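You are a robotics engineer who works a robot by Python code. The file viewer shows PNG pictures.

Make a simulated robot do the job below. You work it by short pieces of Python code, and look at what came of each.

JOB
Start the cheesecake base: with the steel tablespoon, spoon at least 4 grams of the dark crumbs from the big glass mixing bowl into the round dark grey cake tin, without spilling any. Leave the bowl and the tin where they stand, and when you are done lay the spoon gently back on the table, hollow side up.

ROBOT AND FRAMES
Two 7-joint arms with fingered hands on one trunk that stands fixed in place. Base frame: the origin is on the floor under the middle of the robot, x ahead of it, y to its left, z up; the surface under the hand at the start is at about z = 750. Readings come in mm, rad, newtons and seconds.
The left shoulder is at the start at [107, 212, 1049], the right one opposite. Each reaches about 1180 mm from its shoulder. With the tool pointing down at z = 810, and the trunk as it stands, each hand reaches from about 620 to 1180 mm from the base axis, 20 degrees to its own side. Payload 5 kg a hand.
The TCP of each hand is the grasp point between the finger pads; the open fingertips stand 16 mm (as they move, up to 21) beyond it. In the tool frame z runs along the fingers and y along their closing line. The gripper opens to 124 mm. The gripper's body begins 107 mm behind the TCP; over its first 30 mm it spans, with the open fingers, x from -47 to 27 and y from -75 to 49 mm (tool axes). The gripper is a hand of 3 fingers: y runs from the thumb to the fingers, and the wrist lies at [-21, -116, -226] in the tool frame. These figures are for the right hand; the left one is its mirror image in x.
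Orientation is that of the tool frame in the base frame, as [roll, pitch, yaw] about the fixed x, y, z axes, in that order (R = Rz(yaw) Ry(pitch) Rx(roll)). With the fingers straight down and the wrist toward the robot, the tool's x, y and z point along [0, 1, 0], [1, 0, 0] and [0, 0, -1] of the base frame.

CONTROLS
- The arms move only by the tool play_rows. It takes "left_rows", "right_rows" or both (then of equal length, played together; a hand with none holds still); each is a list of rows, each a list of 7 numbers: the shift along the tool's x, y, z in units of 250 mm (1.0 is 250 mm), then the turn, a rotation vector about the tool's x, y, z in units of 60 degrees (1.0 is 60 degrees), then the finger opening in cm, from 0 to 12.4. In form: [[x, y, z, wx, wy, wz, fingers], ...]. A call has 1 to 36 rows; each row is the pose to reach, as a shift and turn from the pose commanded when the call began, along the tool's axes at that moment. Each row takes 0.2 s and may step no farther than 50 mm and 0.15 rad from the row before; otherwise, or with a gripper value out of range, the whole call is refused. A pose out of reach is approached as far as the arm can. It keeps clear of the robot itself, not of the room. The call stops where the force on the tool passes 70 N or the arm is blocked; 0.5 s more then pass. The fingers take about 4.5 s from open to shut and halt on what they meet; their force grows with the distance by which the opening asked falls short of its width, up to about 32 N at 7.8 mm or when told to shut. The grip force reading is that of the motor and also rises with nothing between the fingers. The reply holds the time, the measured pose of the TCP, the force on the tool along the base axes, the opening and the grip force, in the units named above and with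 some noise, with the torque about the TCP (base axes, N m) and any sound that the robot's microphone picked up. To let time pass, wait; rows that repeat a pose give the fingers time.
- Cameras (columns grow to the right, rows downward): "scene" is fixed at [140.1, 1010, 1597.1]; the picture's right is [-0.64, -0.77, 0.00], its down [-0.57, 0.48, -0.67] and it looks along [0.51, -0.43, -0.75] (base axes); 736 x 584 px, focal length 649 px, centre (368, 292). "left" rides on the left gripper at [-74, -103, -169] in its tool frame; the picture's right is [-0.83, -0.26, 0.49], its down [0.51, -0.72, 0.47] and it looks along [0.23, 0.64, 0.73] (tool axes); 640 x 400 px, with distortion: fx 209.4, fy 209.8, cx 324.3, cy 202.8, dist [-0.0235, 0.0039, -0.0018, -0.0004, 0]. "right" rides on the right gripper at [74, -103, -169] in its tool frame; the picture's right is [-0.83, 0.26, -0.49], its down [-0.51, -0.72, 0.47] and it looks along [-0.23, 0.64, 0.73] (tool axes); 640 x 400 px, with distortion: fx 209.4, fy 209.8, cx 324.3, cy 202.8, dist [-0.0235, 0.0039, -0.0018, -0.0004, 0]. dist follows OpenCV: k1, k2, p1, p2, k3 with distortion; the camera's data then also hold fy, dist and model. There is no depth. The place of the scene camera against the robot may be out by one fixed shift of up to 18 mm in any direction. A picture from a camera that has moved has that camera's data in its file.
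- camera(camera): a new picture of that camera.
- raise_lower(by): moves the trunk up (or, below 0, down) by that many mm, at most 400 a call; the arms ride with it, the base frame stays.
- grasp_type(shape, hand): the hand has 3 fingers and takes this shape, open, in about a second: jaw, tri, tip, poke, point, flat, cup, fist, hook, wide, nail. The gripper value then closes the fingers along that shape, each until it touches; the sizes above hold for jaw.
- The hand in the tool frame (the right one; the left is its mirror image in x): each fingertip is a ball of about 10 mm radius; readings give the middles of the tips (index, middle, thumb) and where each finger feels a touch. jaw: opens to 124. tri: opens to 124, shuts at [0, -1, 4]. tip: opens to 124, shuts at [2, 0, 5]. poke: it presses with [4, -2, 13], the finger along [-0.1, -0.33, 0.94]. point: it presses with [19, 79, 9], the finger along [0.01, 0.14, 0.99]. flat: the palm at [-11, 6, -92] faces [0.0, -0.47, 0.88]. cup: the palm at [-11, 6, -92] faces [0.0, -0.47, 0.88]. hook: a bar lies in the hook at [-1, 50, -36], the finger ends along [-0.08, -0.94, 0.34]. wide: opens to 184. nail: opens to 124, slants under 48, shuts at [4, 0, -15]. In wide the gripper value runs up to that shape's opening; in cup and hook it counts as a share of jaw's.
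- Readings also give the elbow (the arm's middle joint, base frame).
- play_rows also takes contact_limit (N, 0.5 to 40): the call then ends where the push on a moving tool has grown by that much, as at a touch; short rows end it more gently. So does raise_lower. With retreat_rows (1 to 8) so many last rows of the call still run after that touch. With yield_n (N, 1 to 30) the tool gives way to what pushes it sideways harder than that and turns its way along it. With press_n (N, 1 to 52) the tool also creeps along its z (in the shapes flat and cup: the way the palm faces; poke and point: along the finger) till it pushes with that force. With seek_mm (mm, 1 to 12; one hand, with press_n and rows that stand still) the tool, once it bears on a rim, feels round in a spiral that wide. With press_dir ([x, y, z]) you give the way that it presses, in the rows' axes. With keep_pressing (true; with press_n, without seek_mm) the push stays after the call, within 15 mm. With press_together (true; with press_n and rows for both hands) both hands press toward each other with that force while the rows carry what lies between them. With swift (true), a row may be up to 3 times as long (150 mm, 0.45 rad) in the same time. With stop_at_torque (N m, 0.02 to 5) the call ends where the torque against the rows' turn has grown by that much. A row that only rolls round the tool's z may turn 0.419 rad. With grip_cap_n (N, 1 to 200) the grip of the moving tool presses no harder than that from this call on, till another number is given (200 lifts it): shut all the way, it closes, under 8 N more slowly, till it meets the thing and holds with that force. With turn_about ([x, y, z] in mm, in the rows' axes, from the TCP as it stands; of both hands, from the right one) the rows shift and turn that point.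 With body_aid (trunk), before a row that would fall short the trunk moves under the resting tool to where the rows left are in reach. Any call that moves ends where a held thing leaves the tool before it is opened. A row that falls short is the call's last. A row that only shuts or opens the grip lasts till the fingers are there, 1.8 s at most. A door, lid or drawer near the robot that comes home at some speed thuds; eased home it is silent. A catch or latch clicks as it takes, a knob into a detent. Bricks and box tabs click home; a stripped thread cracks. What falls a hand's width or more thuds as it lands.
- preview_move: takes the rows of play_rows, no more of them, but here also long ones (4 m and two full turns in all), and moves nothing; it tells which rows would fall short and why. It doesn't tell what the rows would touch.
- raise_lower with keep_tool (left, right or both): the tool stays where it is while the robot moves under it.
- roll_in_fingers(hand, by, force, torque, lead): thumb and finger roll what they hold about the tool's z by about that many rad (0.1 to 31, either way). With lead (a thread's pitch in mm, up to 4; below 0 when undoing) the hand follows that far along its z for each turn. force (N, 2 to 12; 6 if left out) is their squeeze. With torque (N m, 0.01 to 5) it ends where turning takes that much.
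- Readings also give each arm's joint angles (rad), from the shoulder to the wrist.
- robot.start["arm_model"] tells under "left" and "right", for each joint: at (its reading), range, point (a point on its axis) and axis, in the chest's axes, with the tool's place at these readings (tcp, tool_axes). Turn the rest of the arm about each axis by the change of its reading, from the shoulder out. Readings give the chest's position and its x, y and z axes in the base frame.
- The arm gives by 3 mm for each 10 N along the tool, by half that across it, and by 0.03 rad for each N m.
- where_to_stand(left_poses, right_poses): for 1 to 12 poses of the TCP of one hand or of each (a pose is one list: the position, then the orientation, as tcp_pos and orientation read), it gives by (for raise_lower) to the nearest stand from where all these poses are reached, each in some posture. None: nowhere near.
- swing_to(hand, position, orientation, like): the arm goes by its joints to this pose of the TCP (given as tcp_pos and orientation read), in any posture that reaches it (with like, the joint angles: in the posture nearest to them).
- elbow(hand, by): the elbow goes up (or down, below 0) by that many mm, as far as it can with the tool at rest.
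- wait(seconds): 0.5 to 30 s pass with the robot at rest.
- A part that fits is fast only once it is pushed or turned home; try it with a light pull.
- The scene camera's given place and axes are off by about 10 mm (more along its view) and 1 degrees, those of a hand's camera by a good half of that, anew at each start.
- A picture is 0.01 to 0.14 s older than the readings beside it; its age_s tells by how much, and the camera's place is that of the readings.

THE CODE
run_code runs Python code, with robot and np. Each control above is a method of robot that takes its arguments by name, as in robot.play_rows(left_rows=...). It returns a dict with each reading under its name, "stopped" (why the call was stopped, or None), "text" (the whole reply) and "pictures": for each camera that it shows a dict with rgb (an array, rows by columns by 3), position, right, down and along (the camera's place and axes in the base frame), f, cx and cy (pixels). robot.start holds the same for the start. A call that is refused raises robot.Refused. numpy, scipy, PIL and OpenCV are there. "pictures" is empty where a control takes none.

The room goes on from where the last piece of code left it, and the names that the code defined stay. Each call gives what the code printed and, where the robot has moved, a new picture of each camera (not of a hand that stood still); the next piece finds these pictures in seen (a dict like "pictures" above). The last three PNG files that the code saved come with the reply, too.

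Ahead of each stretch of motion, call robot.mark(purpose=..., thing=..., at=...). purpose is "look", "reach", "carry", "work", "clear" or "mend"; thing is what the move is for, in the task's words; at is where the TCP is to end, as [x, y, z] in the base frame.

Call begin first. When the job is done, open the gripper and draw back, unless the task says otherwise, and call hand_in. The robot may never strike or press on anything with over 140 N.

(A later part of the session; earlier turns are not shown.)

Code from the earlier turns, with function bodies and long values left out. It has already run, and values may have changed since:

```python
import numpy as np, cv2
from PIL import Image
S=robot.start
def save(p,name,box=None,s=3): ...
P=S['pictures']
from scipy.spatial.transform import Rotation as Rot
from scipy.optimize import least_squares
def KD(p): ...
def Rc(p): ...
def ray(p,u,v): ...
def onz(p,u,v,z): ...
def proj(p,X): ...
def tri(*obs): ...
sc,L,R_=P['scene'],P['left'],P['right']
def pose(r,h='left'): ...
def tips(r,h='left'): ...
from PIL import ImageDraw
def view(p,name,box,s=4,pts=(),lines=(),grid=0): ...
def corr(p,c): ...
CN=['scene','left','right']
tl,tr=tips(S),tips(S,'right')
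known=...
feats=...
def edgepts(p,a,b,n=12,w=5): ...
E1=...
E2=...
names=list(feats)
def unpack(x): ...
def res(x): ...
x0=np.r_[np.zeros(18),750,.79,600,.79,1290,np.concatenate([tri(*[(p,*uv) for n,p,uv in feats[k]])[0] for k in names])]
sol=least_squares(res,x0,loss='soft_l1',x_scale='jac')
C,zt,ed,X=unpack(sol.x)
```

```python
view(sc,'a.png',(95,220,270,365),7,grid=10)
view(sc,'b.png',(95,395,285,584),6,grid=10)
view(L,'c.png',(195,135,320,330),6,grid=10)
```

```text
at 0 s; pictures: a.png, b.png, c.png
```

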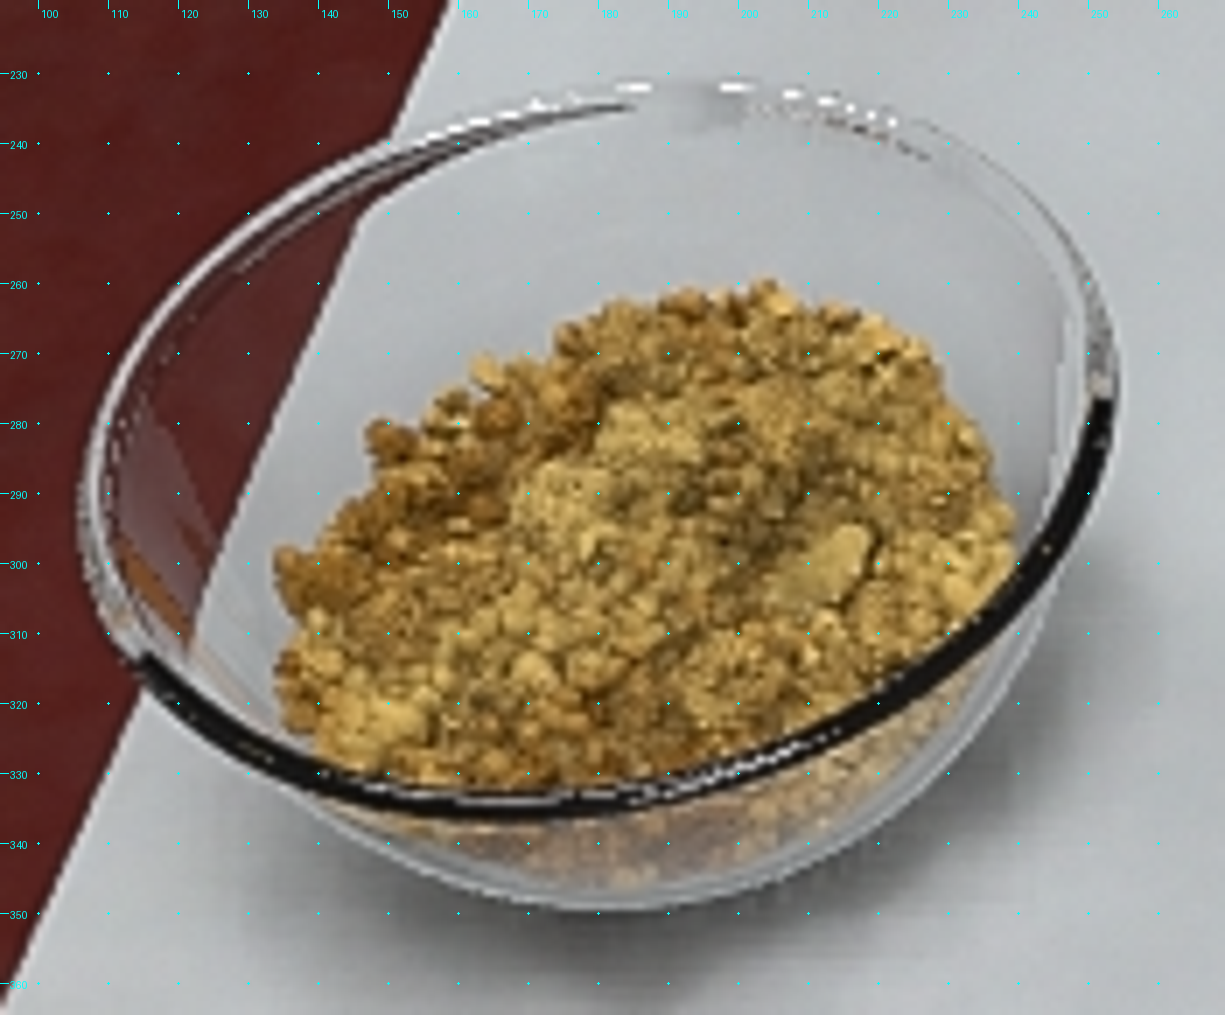

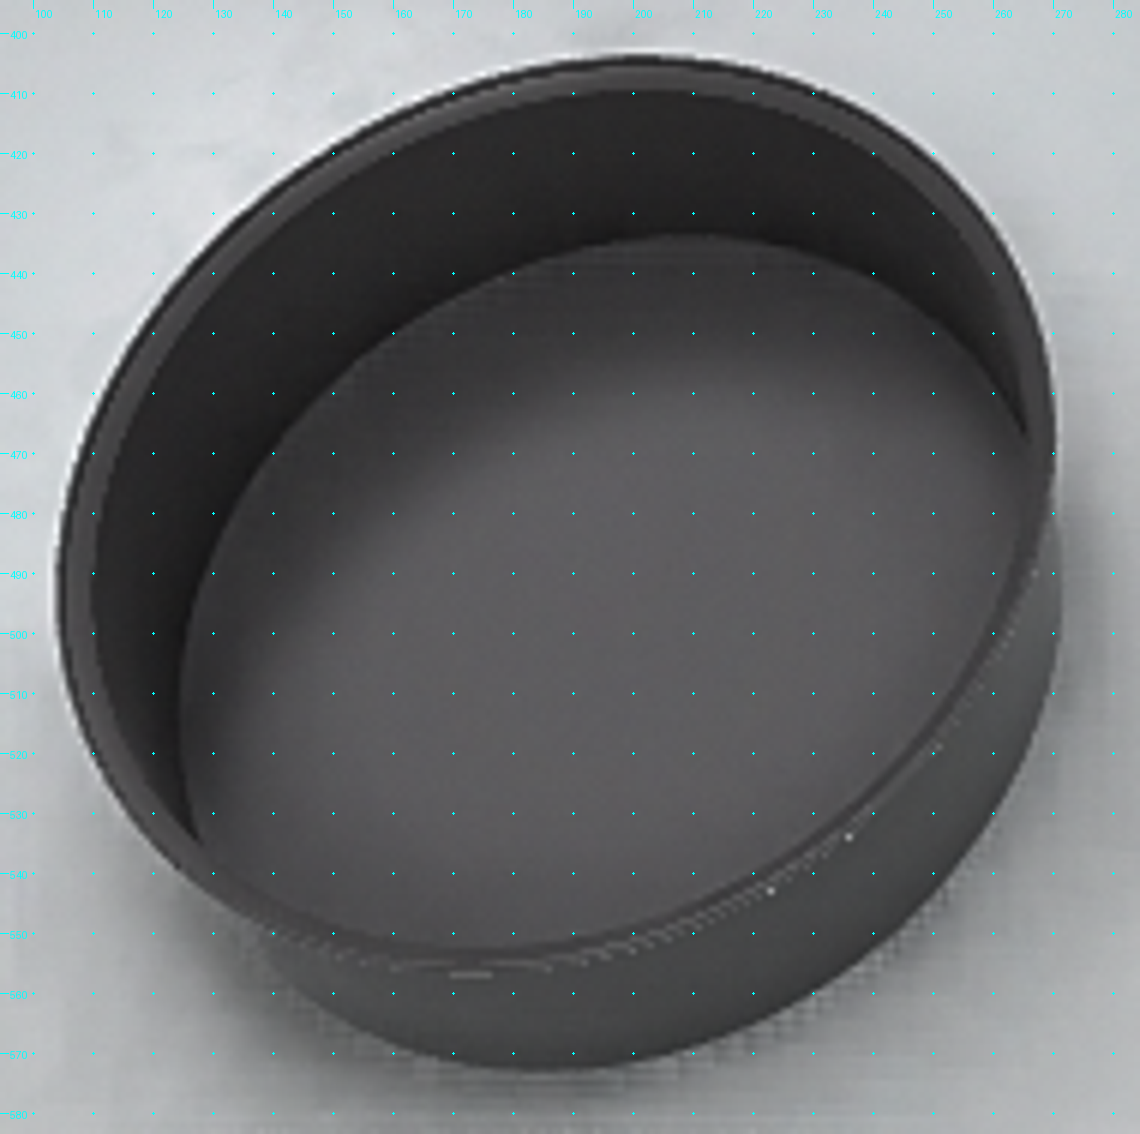

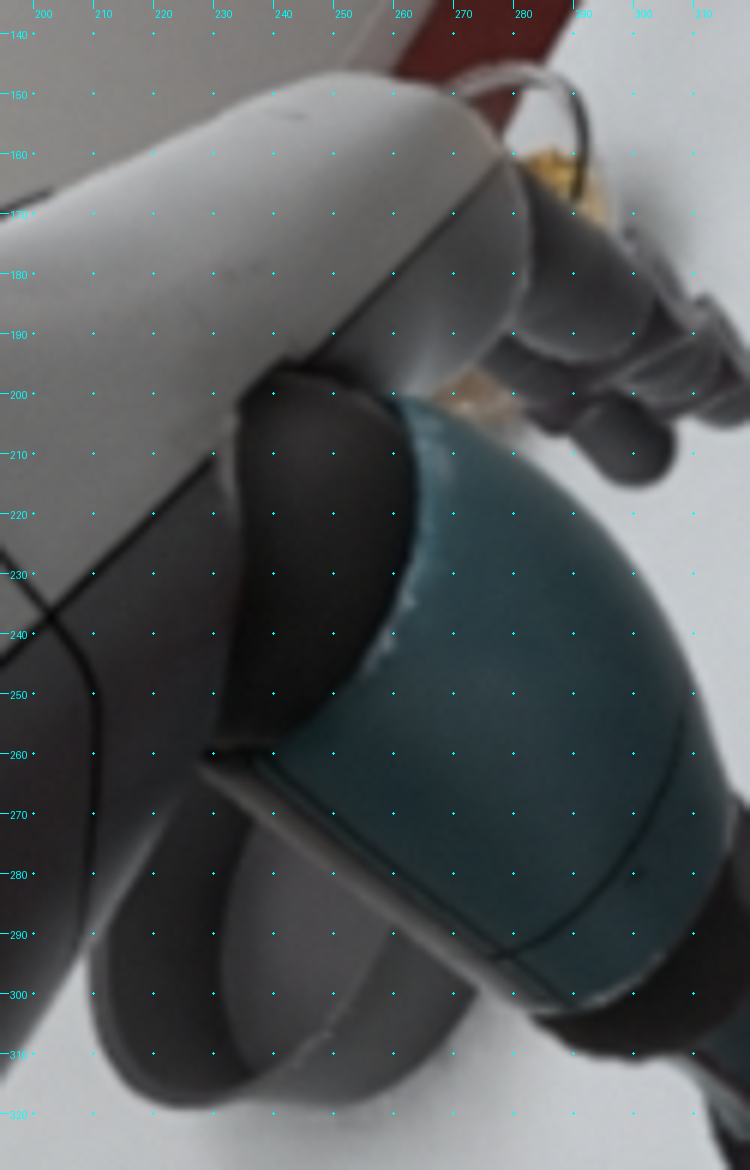

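```python
scC,LC,RC=corr(sc,C['scene']),corr(L,C['left']),corr(R_,C['right'])
def circ(c,r,n=90):
    a=np.linspace(0,2*np.pi,n); return np.array(c)+np.c_[r*np.cos(a),r*np.sin(a),0*a]
def fitcirc(obs,x0,z=None):
    def f(x):
        zz=x[2] if z is None else z
        return [np.linalg.norm(onz(p,*uv,zz)[:2]-x[:2])-x[3] for p,l in obs for uv in l]+[x[2]-zz]
    s=least_squares(f,x0); return s.x,np.round(s.fun,1)
bowl_o=[(scC,[(107.3,290),(112,273),(130,252),(150,241),(185,233),(215,235.5),(240,247.5),(250,262),(252,278),(244,298),(225,317),(200,330),(170,335),(145,332),(125,322),(115,314)]),
(LC,[(272,149.5),(281,146),(289,150),(291.5,158),(290.5,166)]),(RC,[(33,8),(32,17),(20,26),(2,30)])]
print(fitcirc(bowl_o,[850,700,850,110]))
tin_o=[(scC,[(104,495),(110,465),(130,434),(160,412),(200,403.5),(230,409),(255,426),(268,451),(270.5,470),(263,500),(250,520),(223,543),(195,554),(173,557),(135,546.5),(115,528)]),(LC,[(209,297),(212,311),(225,319),(240,314),(251,303)])]
print(fitcirc(tin_o,[600,900,820,110]))
print(fitcirc([(scC,[(271.3,495),(266,520),(250,542),(220,565),(185,573),(160,568.5),(145,560)]),(LC,[(250,318.5),(265,311),(273,300)])],[600,900,751,110],751))
print(fitcirc([(scC,[(124.5,515),(130,485),(150,457),(180,438.5),(210,433),(240,440.5),(260,458)])],[600,900,751,110],754))
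cr=[(135,320),(135,302),(148,284),(163,274),(180,265),(203,261),(222,267),(232,280),(238,295)]
for z in (780,790,800,810,820): print(fitcirc([(scC,cr)],[850,700,z,80],z))
view(R_,'a.png',(0,0,60,90),10,grid=10)
```

```text
(array([878.919, 750.912, 848.3  , 111.533]), array([ 1.2,  2.4,  3.5,  2. ,  0.1,  0.3,  2.2,  1.8,  1.3,  0. , -0.5,  0.3, -0.6, -1.2, -2.2, -0.2, -9.1,  0.2, -0.7, -0.3,  0.8, -0.1,  0.7,  0.1, -1.8,
        0. ]))
(array([595.206, 906.555, 820.903, 105.61 ]), array([-0.4, -0.8,  0.3,  1.8,  0.1, -0.6, -0.5, -0.6,  0.4,  1.1,  1.3,  1.7,  1.2,  1.4, -0.2, -0.7, -0.5,  0.1, -1.8, -1.5, -1.8,  0. ]))
(array([595.952, 907.368, 751.   , 100.799]), array([ 0.6,  2.2,  0.3,  1.3,  0.9,  0.2, -0.5, -2. , -0.6, -2.4,  0. ]))
(array([595.076, 906.626, 754.   ,  97.578]), array([-0.2,  0.2,  0.2, -0.1, -0. , -0.2,  0.2,  0. ]))
(array([897.083, 742.728, 780.   ,  86.488]), array([ 3.7,  1.1, -3.6, -5.9,  0.4,  6.5,  4. , -3.9, -2.4,  0. ]))
(array([888.068, 745.726, 790.   ,  85.44 ]), array([ 3.6,  1.1, -3.5, -5.9,  0.4,  6.4,  4. , -3.9, -2.3,  0. ]))
(array([879.052, 748.724, 800.   ,  84.392]), array([ 3.6,  1.1, -3.5, -5.8,  0.4,  6.4,  3.9, -3.8, -2.3,  0. ]))
(array([870.037, 751.722, 810.   ,  83.344]), array([ 3.5,  1.1, -3.4, -5.7,  0.4,  6.3,  3.9, -3.8, -2.3,  0. ]))
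(array([861.022, 754.72 , 820.   ,  82.296]), array([ 3.5,  1. , -3.4, -5.6,  0.4,  6.2,  3.8, -3.7, -2.2,  0. ]))
at 0 s; pictures: a.png
```

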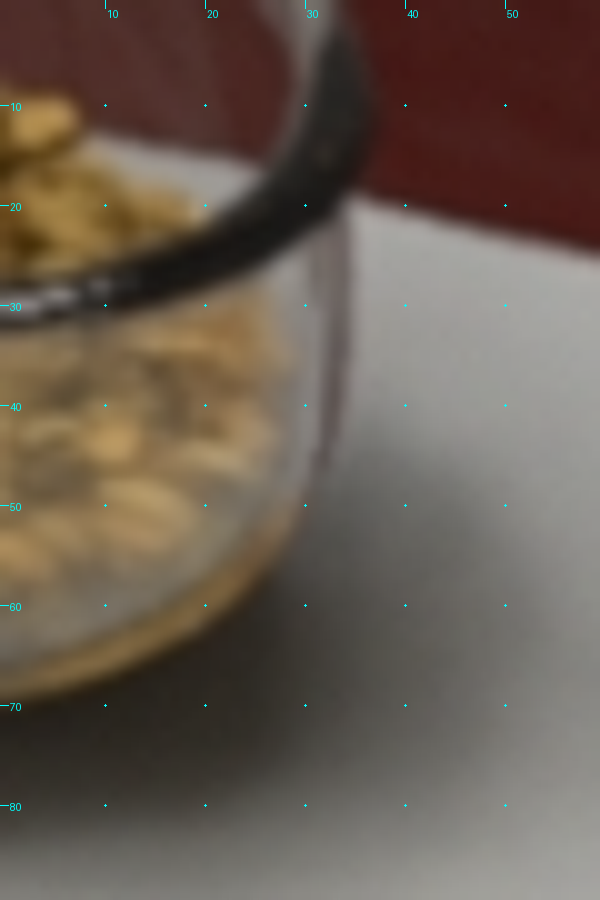

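```python
def shot(cam,n=4):
    ps=[robot.camera(camera=cam)['pictures'][cam] for _ in range(n)]
    p=dict(ps[-1]); p['rgb']=np.mean([q['rgb'] for q in ps],0).round().astype(np.uint8)
    for k in('position','right','down','along'): p[k]=np.mean([q[k] for q in ps],0)
    return p
L0=shot('left',6); sc0=shot('scene',6); R0=shot('right',6)
print(L0['position'],L0['along'],L['position'],L['along'])
sp_tip,sp_end=X[0],X[2]
u=(sp_tip-sp_end)*[1,1,0]; u/=np.linalg.norm(u); v=np.array([-u[1],u[0],0]); print(u,np.degrees(np.arctan2(u[1],u[0])))
def rect(p,O,a,b,ra,rb,s=5):
    A=np.arange(ra[0],ra[1],1/s);B=np.arange(rb[1],rb[0],-1/s)
    G=O+A[None,:,None]*a+B[:,None,None]*b
    uv=proj(p,G.reshape(-1,3)).reshape(len(B),len(A),2).astype(np.float32)
    im=Image.fromarray(cv2.remap(p['rgb'],uv[...,0],uv[...,1],cv2.INTER_CUBIC)); d=ImageDraw.Draw(im)
    for x in range(int(np.ceil(ra[0]/10))*10,int(ra[1]),10):
        d.text(((x-ra[0])*s,0),str(x),fill='red')
        for y in range(int(np.ceil(rb[0]/10))*10,int(rb[1]),10):
            q=((x-ra[0])*s,(rb[1]-y)*s); d.ellipse([q[0]-1,q[1]-1,q[0]+1,q[1]+1],fill='red' if y==0 else 'cyan')
    for y in range(int(np.ceil(rb[0]/10))*10,int(rb[1]),10): d.text((0,(rb[1]-y)*s),str(y),fill='red')
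    return im
def stack(ims,name):
    W=max(i.width for i in ims);o=Image.new('RGB',(W,sum(i.height for i in ims)));y=0
    for i in ims:o.paste(i,(0,y));y+=i.height
    o.save(name)
O=np.r_[sp_end[:2],751];Z=np.array([0,0,1.])
stack([rect(corr(sc0,C['scene']),O+8*Z,u,v,(-20,220),(-30,30)),rect(corr(L0,C['left']),O,u,Z,(-20,220),(-40,60)),rect(corr(R0,C['right']),O,u,Z,(-20,220),(-40,60))],'a.png')
```

```text
[ 308.5  480.6 1199.9] [ 0.641  0.231 -0.732] [ 308.5  480.6 1199.9] [ 0.641  0.231 -0.732]
[ 0.764 -0.645  0.   ] -40.200727850475786
at 0 s; pictures: a.png
```

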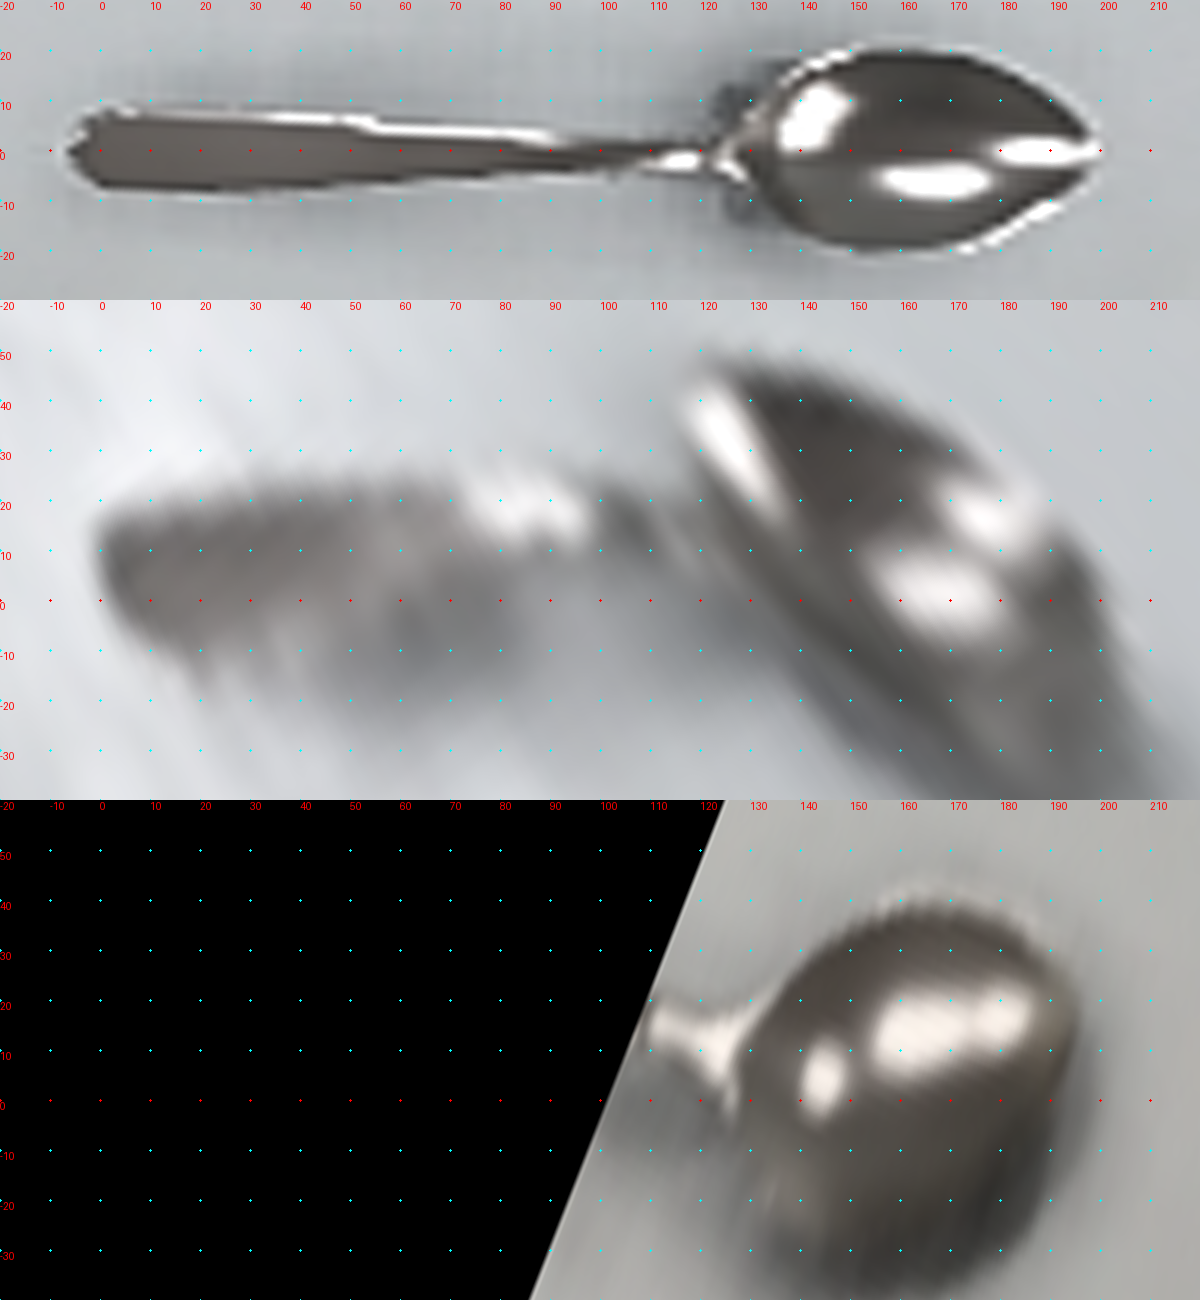

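```python
from scipy.spatial.transform import Slerp
from scipy.interpolate import PchipInterpolator
def Rsp(yaw,pitch,roll=0):
    # spoon frame: x toward tip, z up; pitch>0 = tip down
    return Rot.from_euler('ZYX',[yaw,pitch,roll],degrees=True).as_matrix()
F=np.diag([-1.,1,-1])
GP=-9.
def Rtool(yaw,pitch,roll=0): return Rsp(yaw,pitch,roll)@Rsp(0,GP)@F
def mkrows(cur,poses,g):
    t0,R0=cur; gs=np.broadcast_to(g,(len(poses),))
    return [[*map(float,R0.T@(t-t0)/250),*map(float,Rot.from_matrix(R0.T@R).as_rotvec()/(np.pi/3)),float(gg)] for (t,R),gg in zip(poses,gs)]
def ease(n):
    s=np.arange(1,n+1)/n; return s*s*(3-2*s)
def line(a,b,n):
    sl=Slerp([0,1],Rot.from_matrix([a[1],b[1]]))
    return [(a[0]+(b[0]-a[0])*s,sl(s).as_matrix()) for s in ease(n)]
BOWL=np.array([879,751,848.]);TIN=np.array([595,907,821.])
G=O+58*u+17*Z
tipS=np.array([138,0,-4.])
def bytip(tip,yaw,pitch,roll=0,pt=None): return (np.array(tip,float)-Rsp(yaw,pitch,roll)@(tipS if pt is None else pt),Rtool(yaw,pitch,roll))
for yaw in(-40,-55):
    d=Rsp(yaw,0)[:,0]
    plan=[(G+70*Z,Rtool(-40,0)),(G,Rtool(-40,0)),(G+130*Z,Rtool(-40,0)),bytip(BOWL+30*Z,yaw,35),bytip(BOWL-30*d-40*Z,yaw,50),bytip(BOWL+30*d-68*Z,yaw,35),bytip(BOWL+60*d-30*Z,yaw,12),bytip(BOWL+40*d+30*Z,yaw,3),bytip(TIN+30*d+50*Z,yaw,3),bytip(TIN+20*d-40*Z,yaw,70),bytip(TIN+20*d+50*Z,yaw,20),(G+70*Z,Rtool(-40,0))]
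    r=robot.preview_move(left_rows=mkrows(pose(S),plan,4)); print(r['text'])
```

```text
every row is in reach
left fingertips at the last pose, as now bent (base frame): [[685.0, 547.0, 835.0], [666.0, 563.0, 830.0], [586.0, 444.0, 835.0]]
every row is in reach
left fingertips at the last pose, as now bent (base frame): [[685.0, 547.0, 835.0], [666.0, 563.0, 830.0], [586.0, 444.0, 835.0]]
at 0 s; pictures: scene
```

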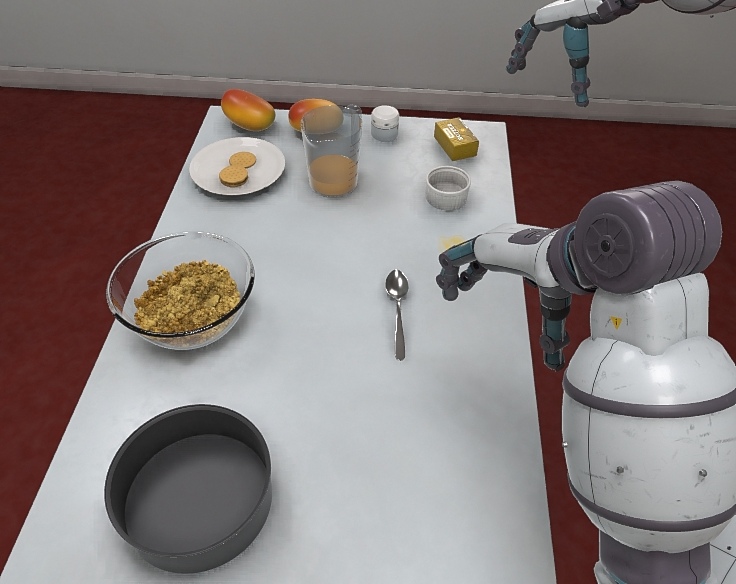

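```python
def show(r):
    print('stopped:',r['stopped']); print('\n'.join(l for l in r['text'].split('\n') if not l.startswith(('right','chest','trunk'))))
robot.mark(purpose='reach',thing='steel tablespoon',at=[float(a) for a in G])
n=16
r=robot.play_rows(left_rows=mkrows(pose(S),line(pose(S),(G+50*Z,Rtool(-40.2,0)),n),np.linspace(11.6,4.2,n)))
show(r); last=r; r1=r
L1=shot('left'); sc1=shot('scene'); R1=shot('right')
q=corr(L1,C['left'])
stack([rect(q,O+10*Z,u,v,(-20,220),(-40,40)),rect(q,O,u,Z,(-20,220),(-40,60))],'a.png')
print(tips(r), (tips(r)-O)@np.array([u,v,Z]).T)
view(sc1,'b.png',(340,250,460,380),8,proj(corr(sc1,C['scene']),tips(r)),grid=10)
view(L1,'c.png',(260,180,480,360),5,proj(q,tips(r)),grid=10)
```

```text
stopped: None
t: 3.7
left_tcp_pos: [631.1, 498.1, 817.8]
left_orientation: [-3.141, 0.155, 2.434]
left_contact_force: [0.0, 1.0, -0.2]
left_torque: [0.01, 0.02, 0.01]
left_opening: 45.1
left_grasp_force: 8.4
left_shape: jaw
left_fingertips: [[-8.0, 31.5, 4.7], [14.9, 31.2, 4.9], [-0.4, -34.3, 3.7]]
left_joint angles: [0.014, 1.573, 0.62, 2.232, 0.904, -1.4, 1.644]
left_elbow: [145.4, 688.9, 1046.8]
left joints allow a turn about the tool's z of: [4.363, -1.571]
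[[658.134 516.424 814.373]
 [640.768 530.883 810.64 ]
 [609.535 471.407 814.226]] [[ 66.503  28.902  63.373]
 [ 43.907  28.736  59.64 ]
 [ 58.442 -36.851  63.226]]
at 4 s; pictures: scene, left, a.png, b.png, c.png
```

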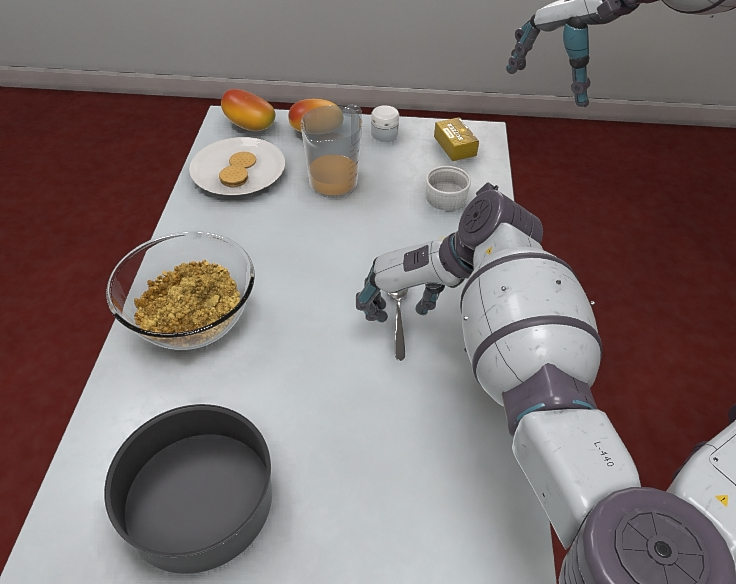

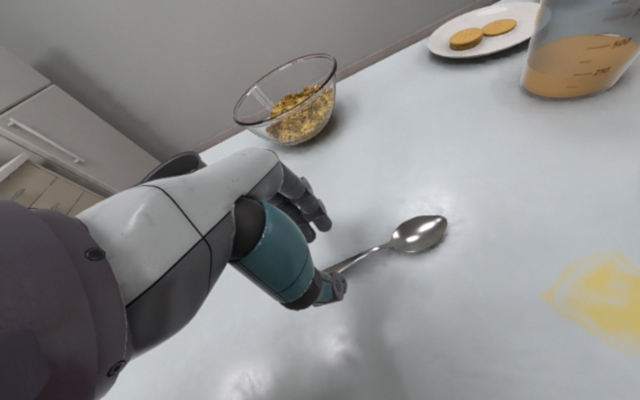

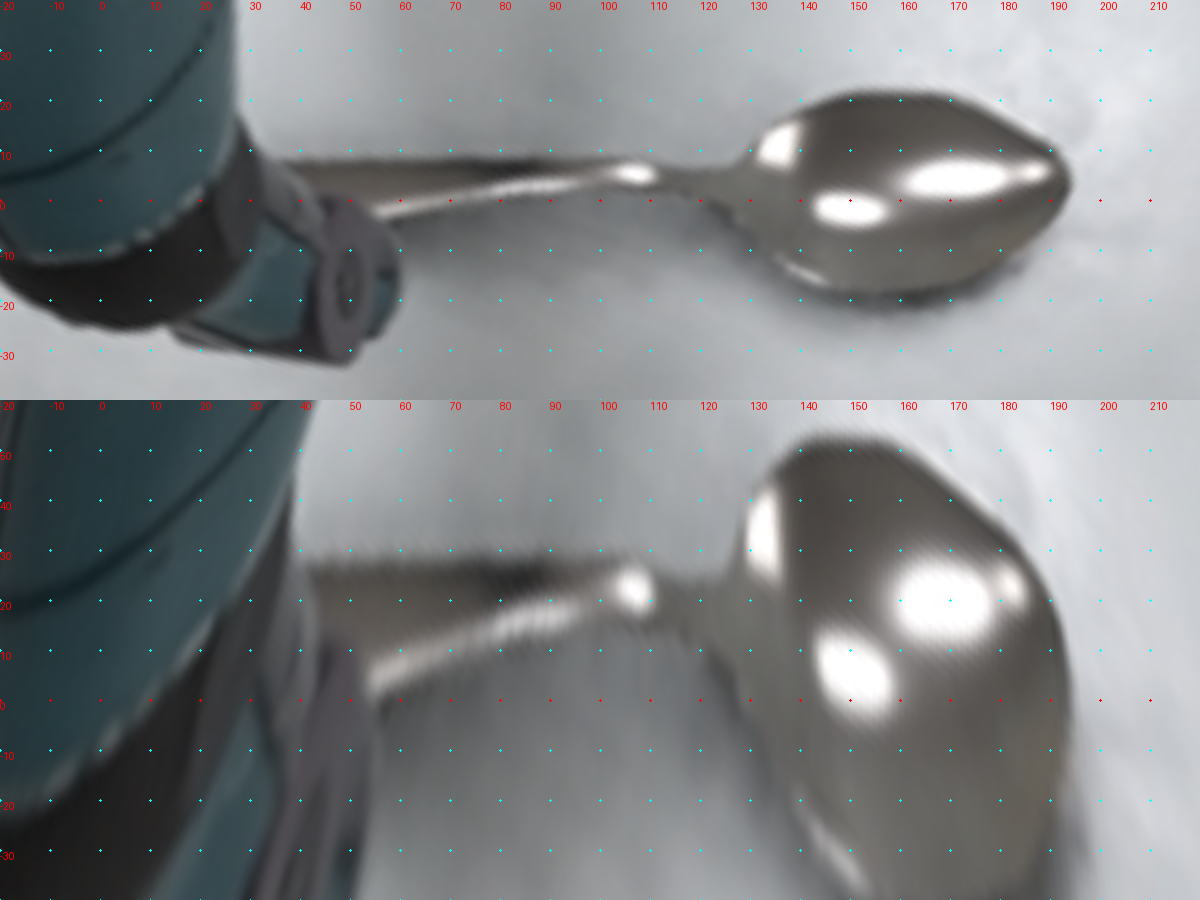

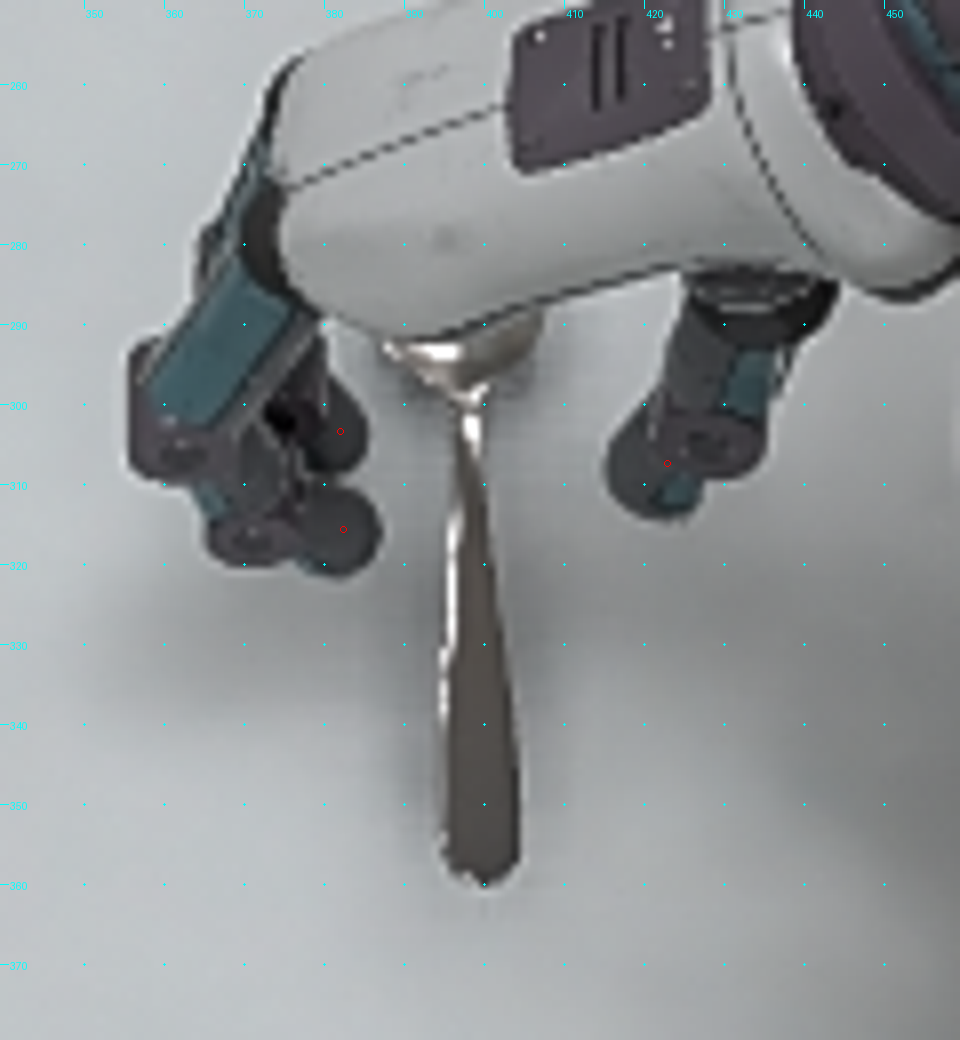

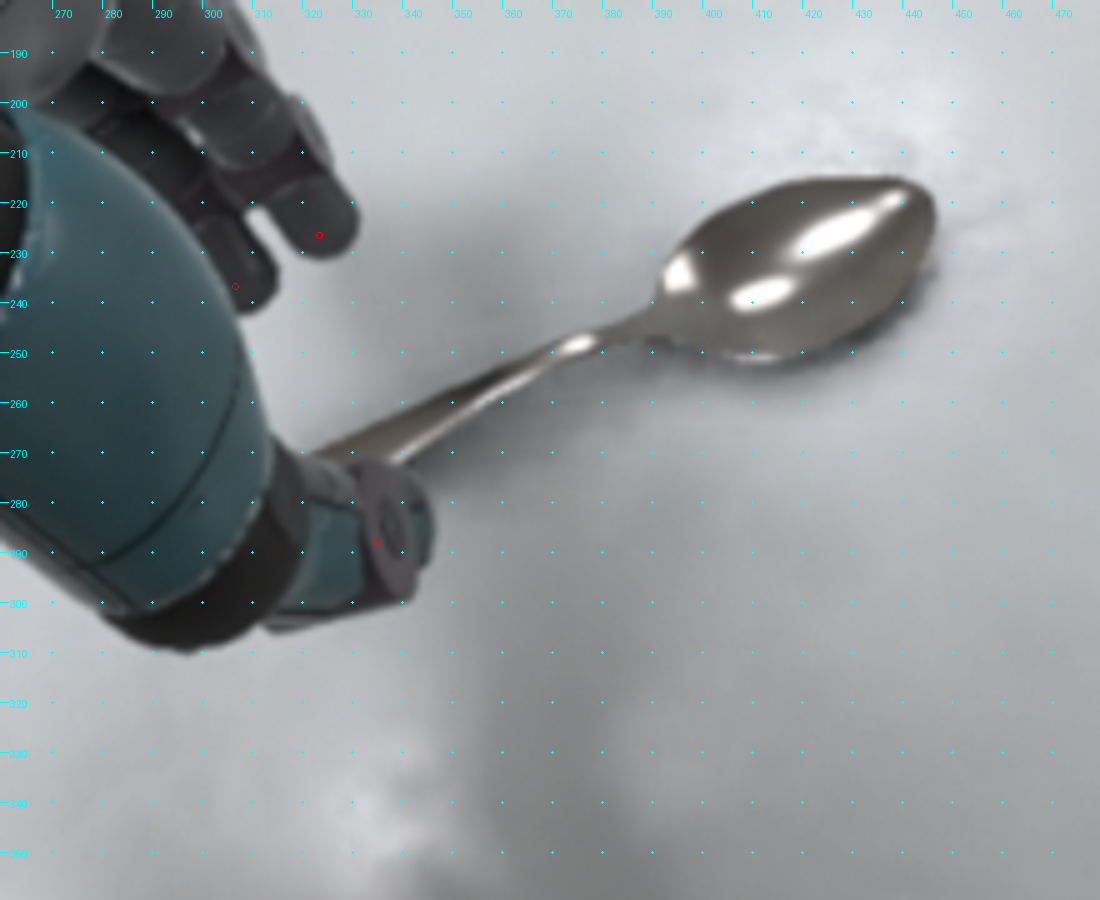

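```python
view(L1,'a.png',(225,45,345,155),9,lines=[proj(q,circ(BOWL,111.5))],grid=10)
view(L1,'b.png',(410,0,560,80),7,proj(q,X[4:6]),grid=10)
view(R1,'c.png',(0,130,160,330),5,proj(corr(R1,C['right']),tips(r)),grid=10)
```

```text
at 4 s; pictures: a.png, b.png, c.png
```

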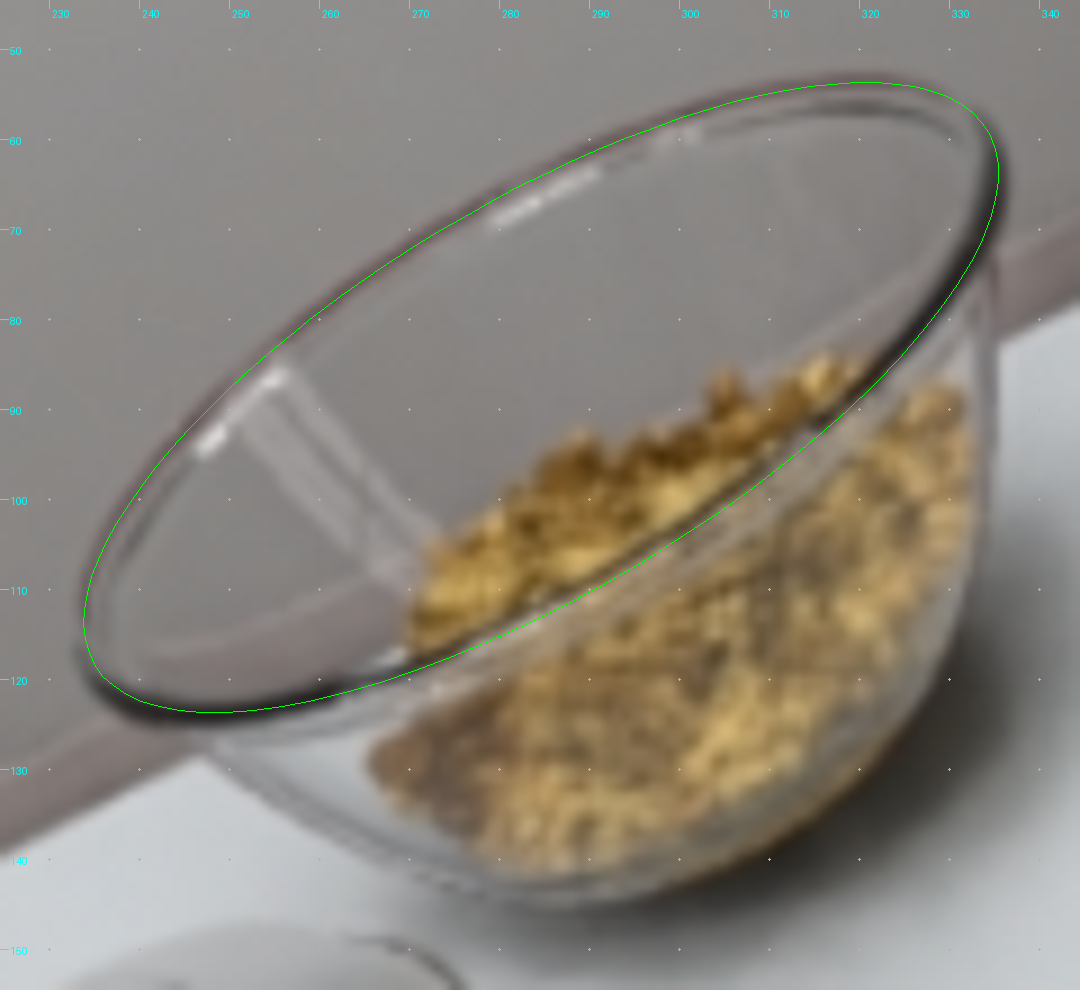

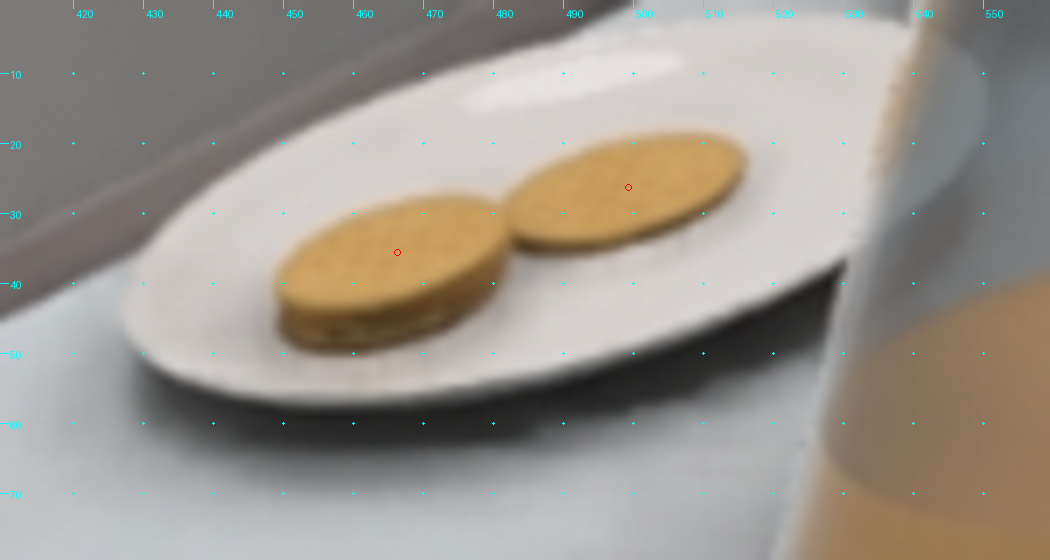

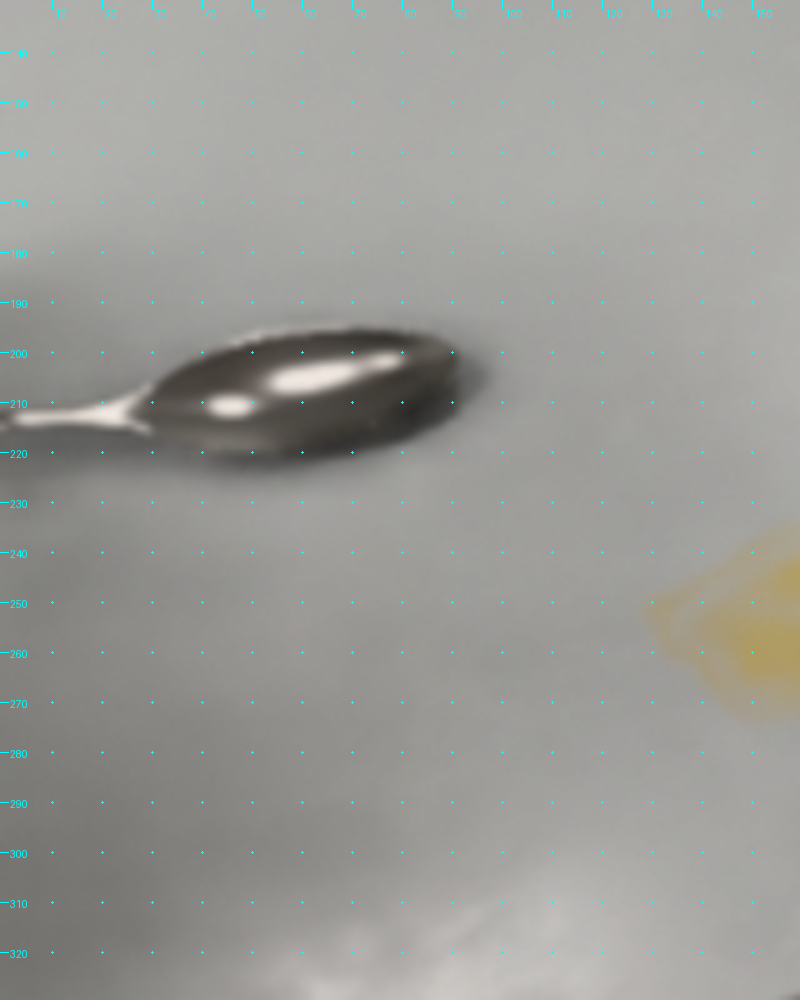

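```python
t1=tips(r1)
known+=[('scene',sc,t1[0],(380.3,303.6)),('scene',sc,t1[1],(381.6,315.8)),('scene',sc,t1[2],(421.3,308)),('left',L1,t1[0],(323.5,223.5)),('left',L1,t1[1],(307.5,234.7))]
feats['tip']=[('scene',sc,(395.8,268.7)),('left',L,(381.7,155.6)),('right',R_,(91,200.5)),('left',L1,(445.5,219.7))]
feats['neck']=[('scene',sc,(398,298.5)),('left',L,(376,178.3)),('right',R_,(25,212)),('left',L1,(389,244.3))]
feats['bis1'].append(('left',L1,(465.5,35.5)));feats['bis2'].append(('left',L1,(498.7,26.3)))
E2.append(('left',L1,edgepts(L1,(342,80),(422,41),4,4)))
x1=sol.x.copy()
sol=least_squares(res,x1,loss='soft_l1',x_scale='jac'); C,zt,ed,X=unpack(sol.x)
print(sol.x[:23]); print(np.round(sol.fun,1)[:80])
for k,Y in zip(names[:3],X): print(k,Y,(Y-O)@np.array([u,v,Z]).T)
sp_tip,sp_end=X[0],X[2]
u=(sp_tip-sp_end)*[1,1,0]; u/=np.linalg.norm(u); v=np.array([-u[1],u[0],0]); yaw0=np.degrees(np.arctan2(u[1],u[0]));print(yaw0)
O=np.r_[sp_end[:2],750]
stack([rect(corr(sc0,C['scene']),O+12*Z,u,v,(-20,220),(-30,30)),rect(corr(L1,C['left']),O,u,Z,(-20,220),(-40,60)),rect(corr(L0,C['left']),O,u,Z,(-20,220),(-20,40)),rect(corr(R0,C['right']),O,u,Z,(-20,220),(-20,40))],'a.png')
```

```text
[   6.078  -22.031   11.772   -7.107  -20.91    -0.818   -2.584   -4.761   -5.4     -6.06     1.96    -4.507   -1.07    -4.56    -3.159   14.274   -0.861
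   -8.529  751.442    0.785  580.875    0.785 1280.657]
[ 0.4 -1.5  0.8 -0.4 -1.2 -0.  -0.5 -1.  -1.1 -0.6  0.2 -0.5 -0.2 -0.9 -0.6  1.4 -0.1 -0.9  0.4 -0.4  0.3  0.2  0.6 -0.2 -0.3 -0.1 -0.3  0.5 -0.3 -0.3 -0.3
 -0.  -0.7 -0.6 -0.2 -0.2 -2.3  0.   0.3  0.4  0.9 -0.1 -0.5  1.  -0.1 -0.  -0.1  0.9 -0.4 -0.   2.4 -0.6  1.4 -0.2  0.2  0.9  0.5 -0.4  0.2  0.4 -0.7 -2.4
  0.3  0.4 -1.1 -0.5 -0.3  0.7  0.7 -0.1 -0.3  0.2  0.5 -0.3  0.3  0.2 -0.2  0.   0.  -0.4]
tip [735.175 412.419 765.281] [192.479  -0.808  14.281]
neck [683.647 457.792 761.615] [123.835   0.587  10.615]
end [586.647 537.453 754.567] [-1.671 -1.179  3.567]
-40.09128042373199
at 4 s; pictures: a.png
```

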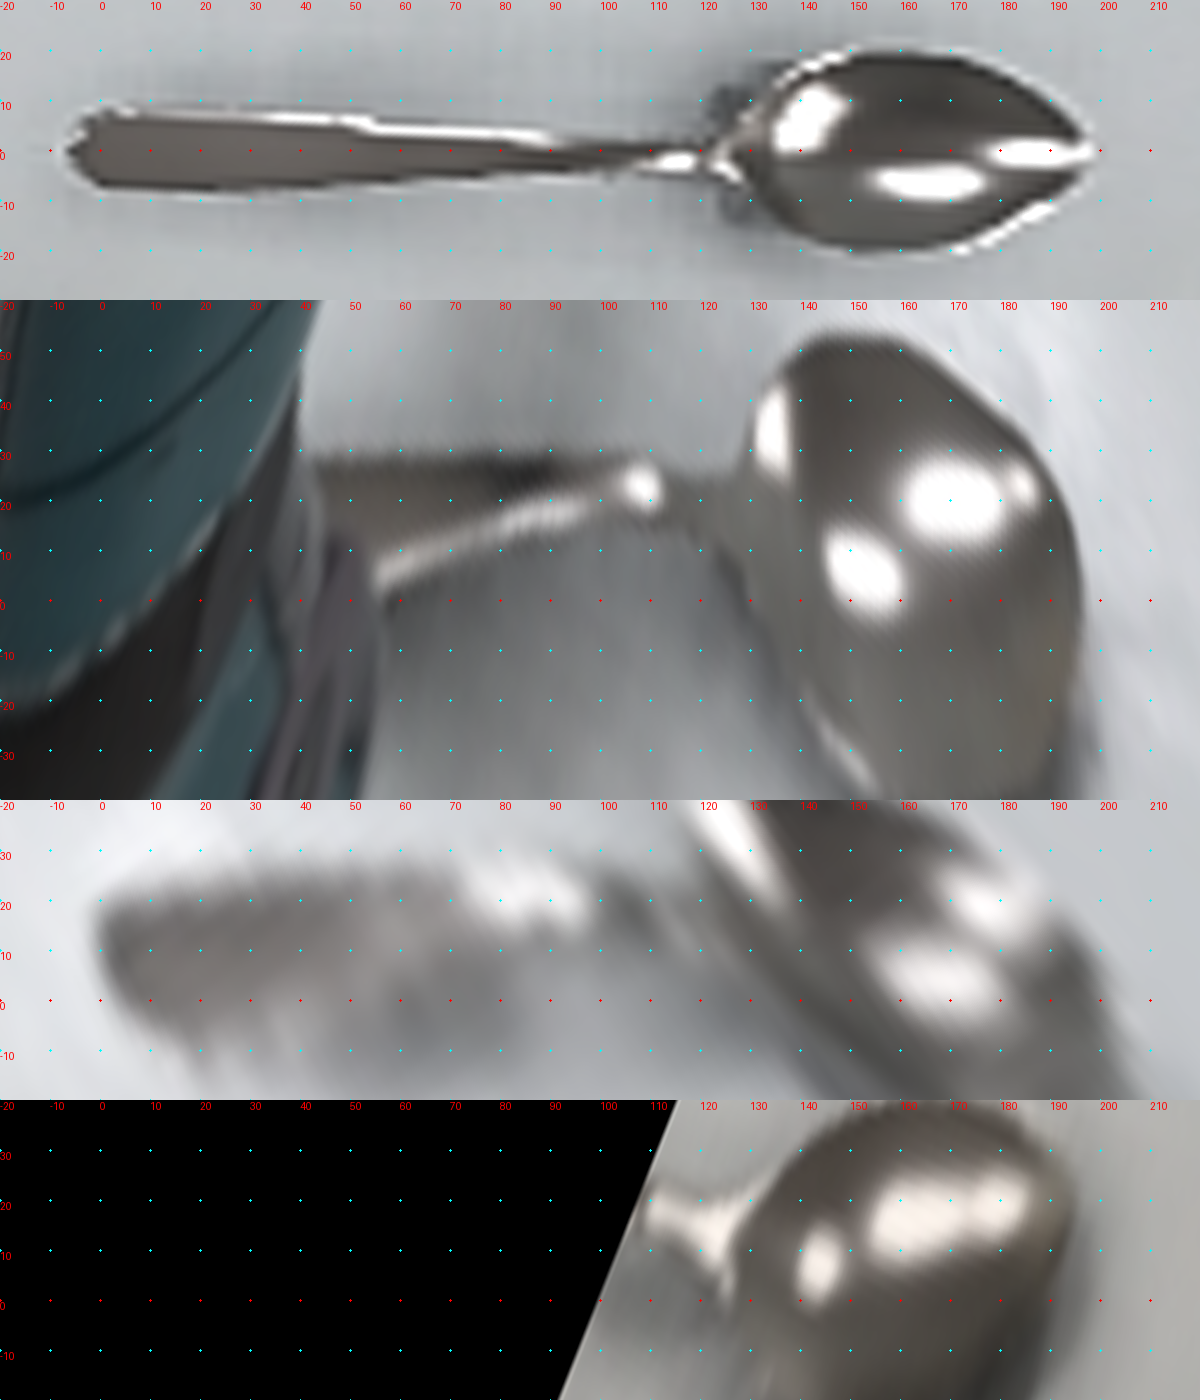

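```python
G=O+55*u+17*Z
robot.mark(purpose='reach',thing='steel tablespoon',at=[float(a) for a in G])
n=8
r=robot.play_rows(left_rows=mkrows(pose(last),line(pose(last),(G,Rtool(yaw0,0)),n),np.linspace(4.1,2.8,n)),contact_limit=4)
show(r); last=r
print((tips(r)-O)@np.array([u,v,Z]).T)
L2=shot('left'); sc2=shot('scene')
view(sc2,'b.png',(350,280,450,380),9,proj(corr(sc2,C['scene']),tips(r)),grid=10)
view(L2,'c.png',(270,190,490,340),5,proj(corr(L2,C['left']),tips(r)),grid=10)
stack([rect(corr(L2,C['left']),O,u,Z,(-20,220),(-40,60))],'a.png')
```

```text
stopped: stopped in row 8 (left hand): the force on the tool changed by as much as was asked; the commanded pose now lies on the row's line, as far along as the tool got
t: 7.0
left_tcp_pos: [631.5, 503.4, 768.8]
left_orientation: [3.139, 0.154, 2.443]
left_contact_force: [0.9, -0.3, 3.4]
left_torque: [0.08, 0.03, -0.06]
left_opening: 27.2
left_grasp_force: 0.1
left_shape: jaw
left_fingertips: [[-7.4, 23.8, 6.0], [16.0, 23.0, 5.9], [-0.1, -25.1, 3.9]]
left_touch: [-, [22.7, 19.9, 14.5], -]
left_joint angles: [-0.037, 1.578, 0.55, 2.22, 0.817, -1.326, 1.71]
left_elbow: [146.3, 690.3, 1042.0]
left joints allow a turn about the tool's z of: [4.363, -1.571]
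stopped in row 8 (left hand): the force on the tool changed by as much as was asked; the commanded pose now lies on the row's line, as far along as the tool got
[[ 64.44   26.659  14.067]
 [ 41.303  25.833  10.574]
 [ 56.979 -22.255  14.897]]
at 7 s; pictures: scene, left, b.png, c.png, a.png
```

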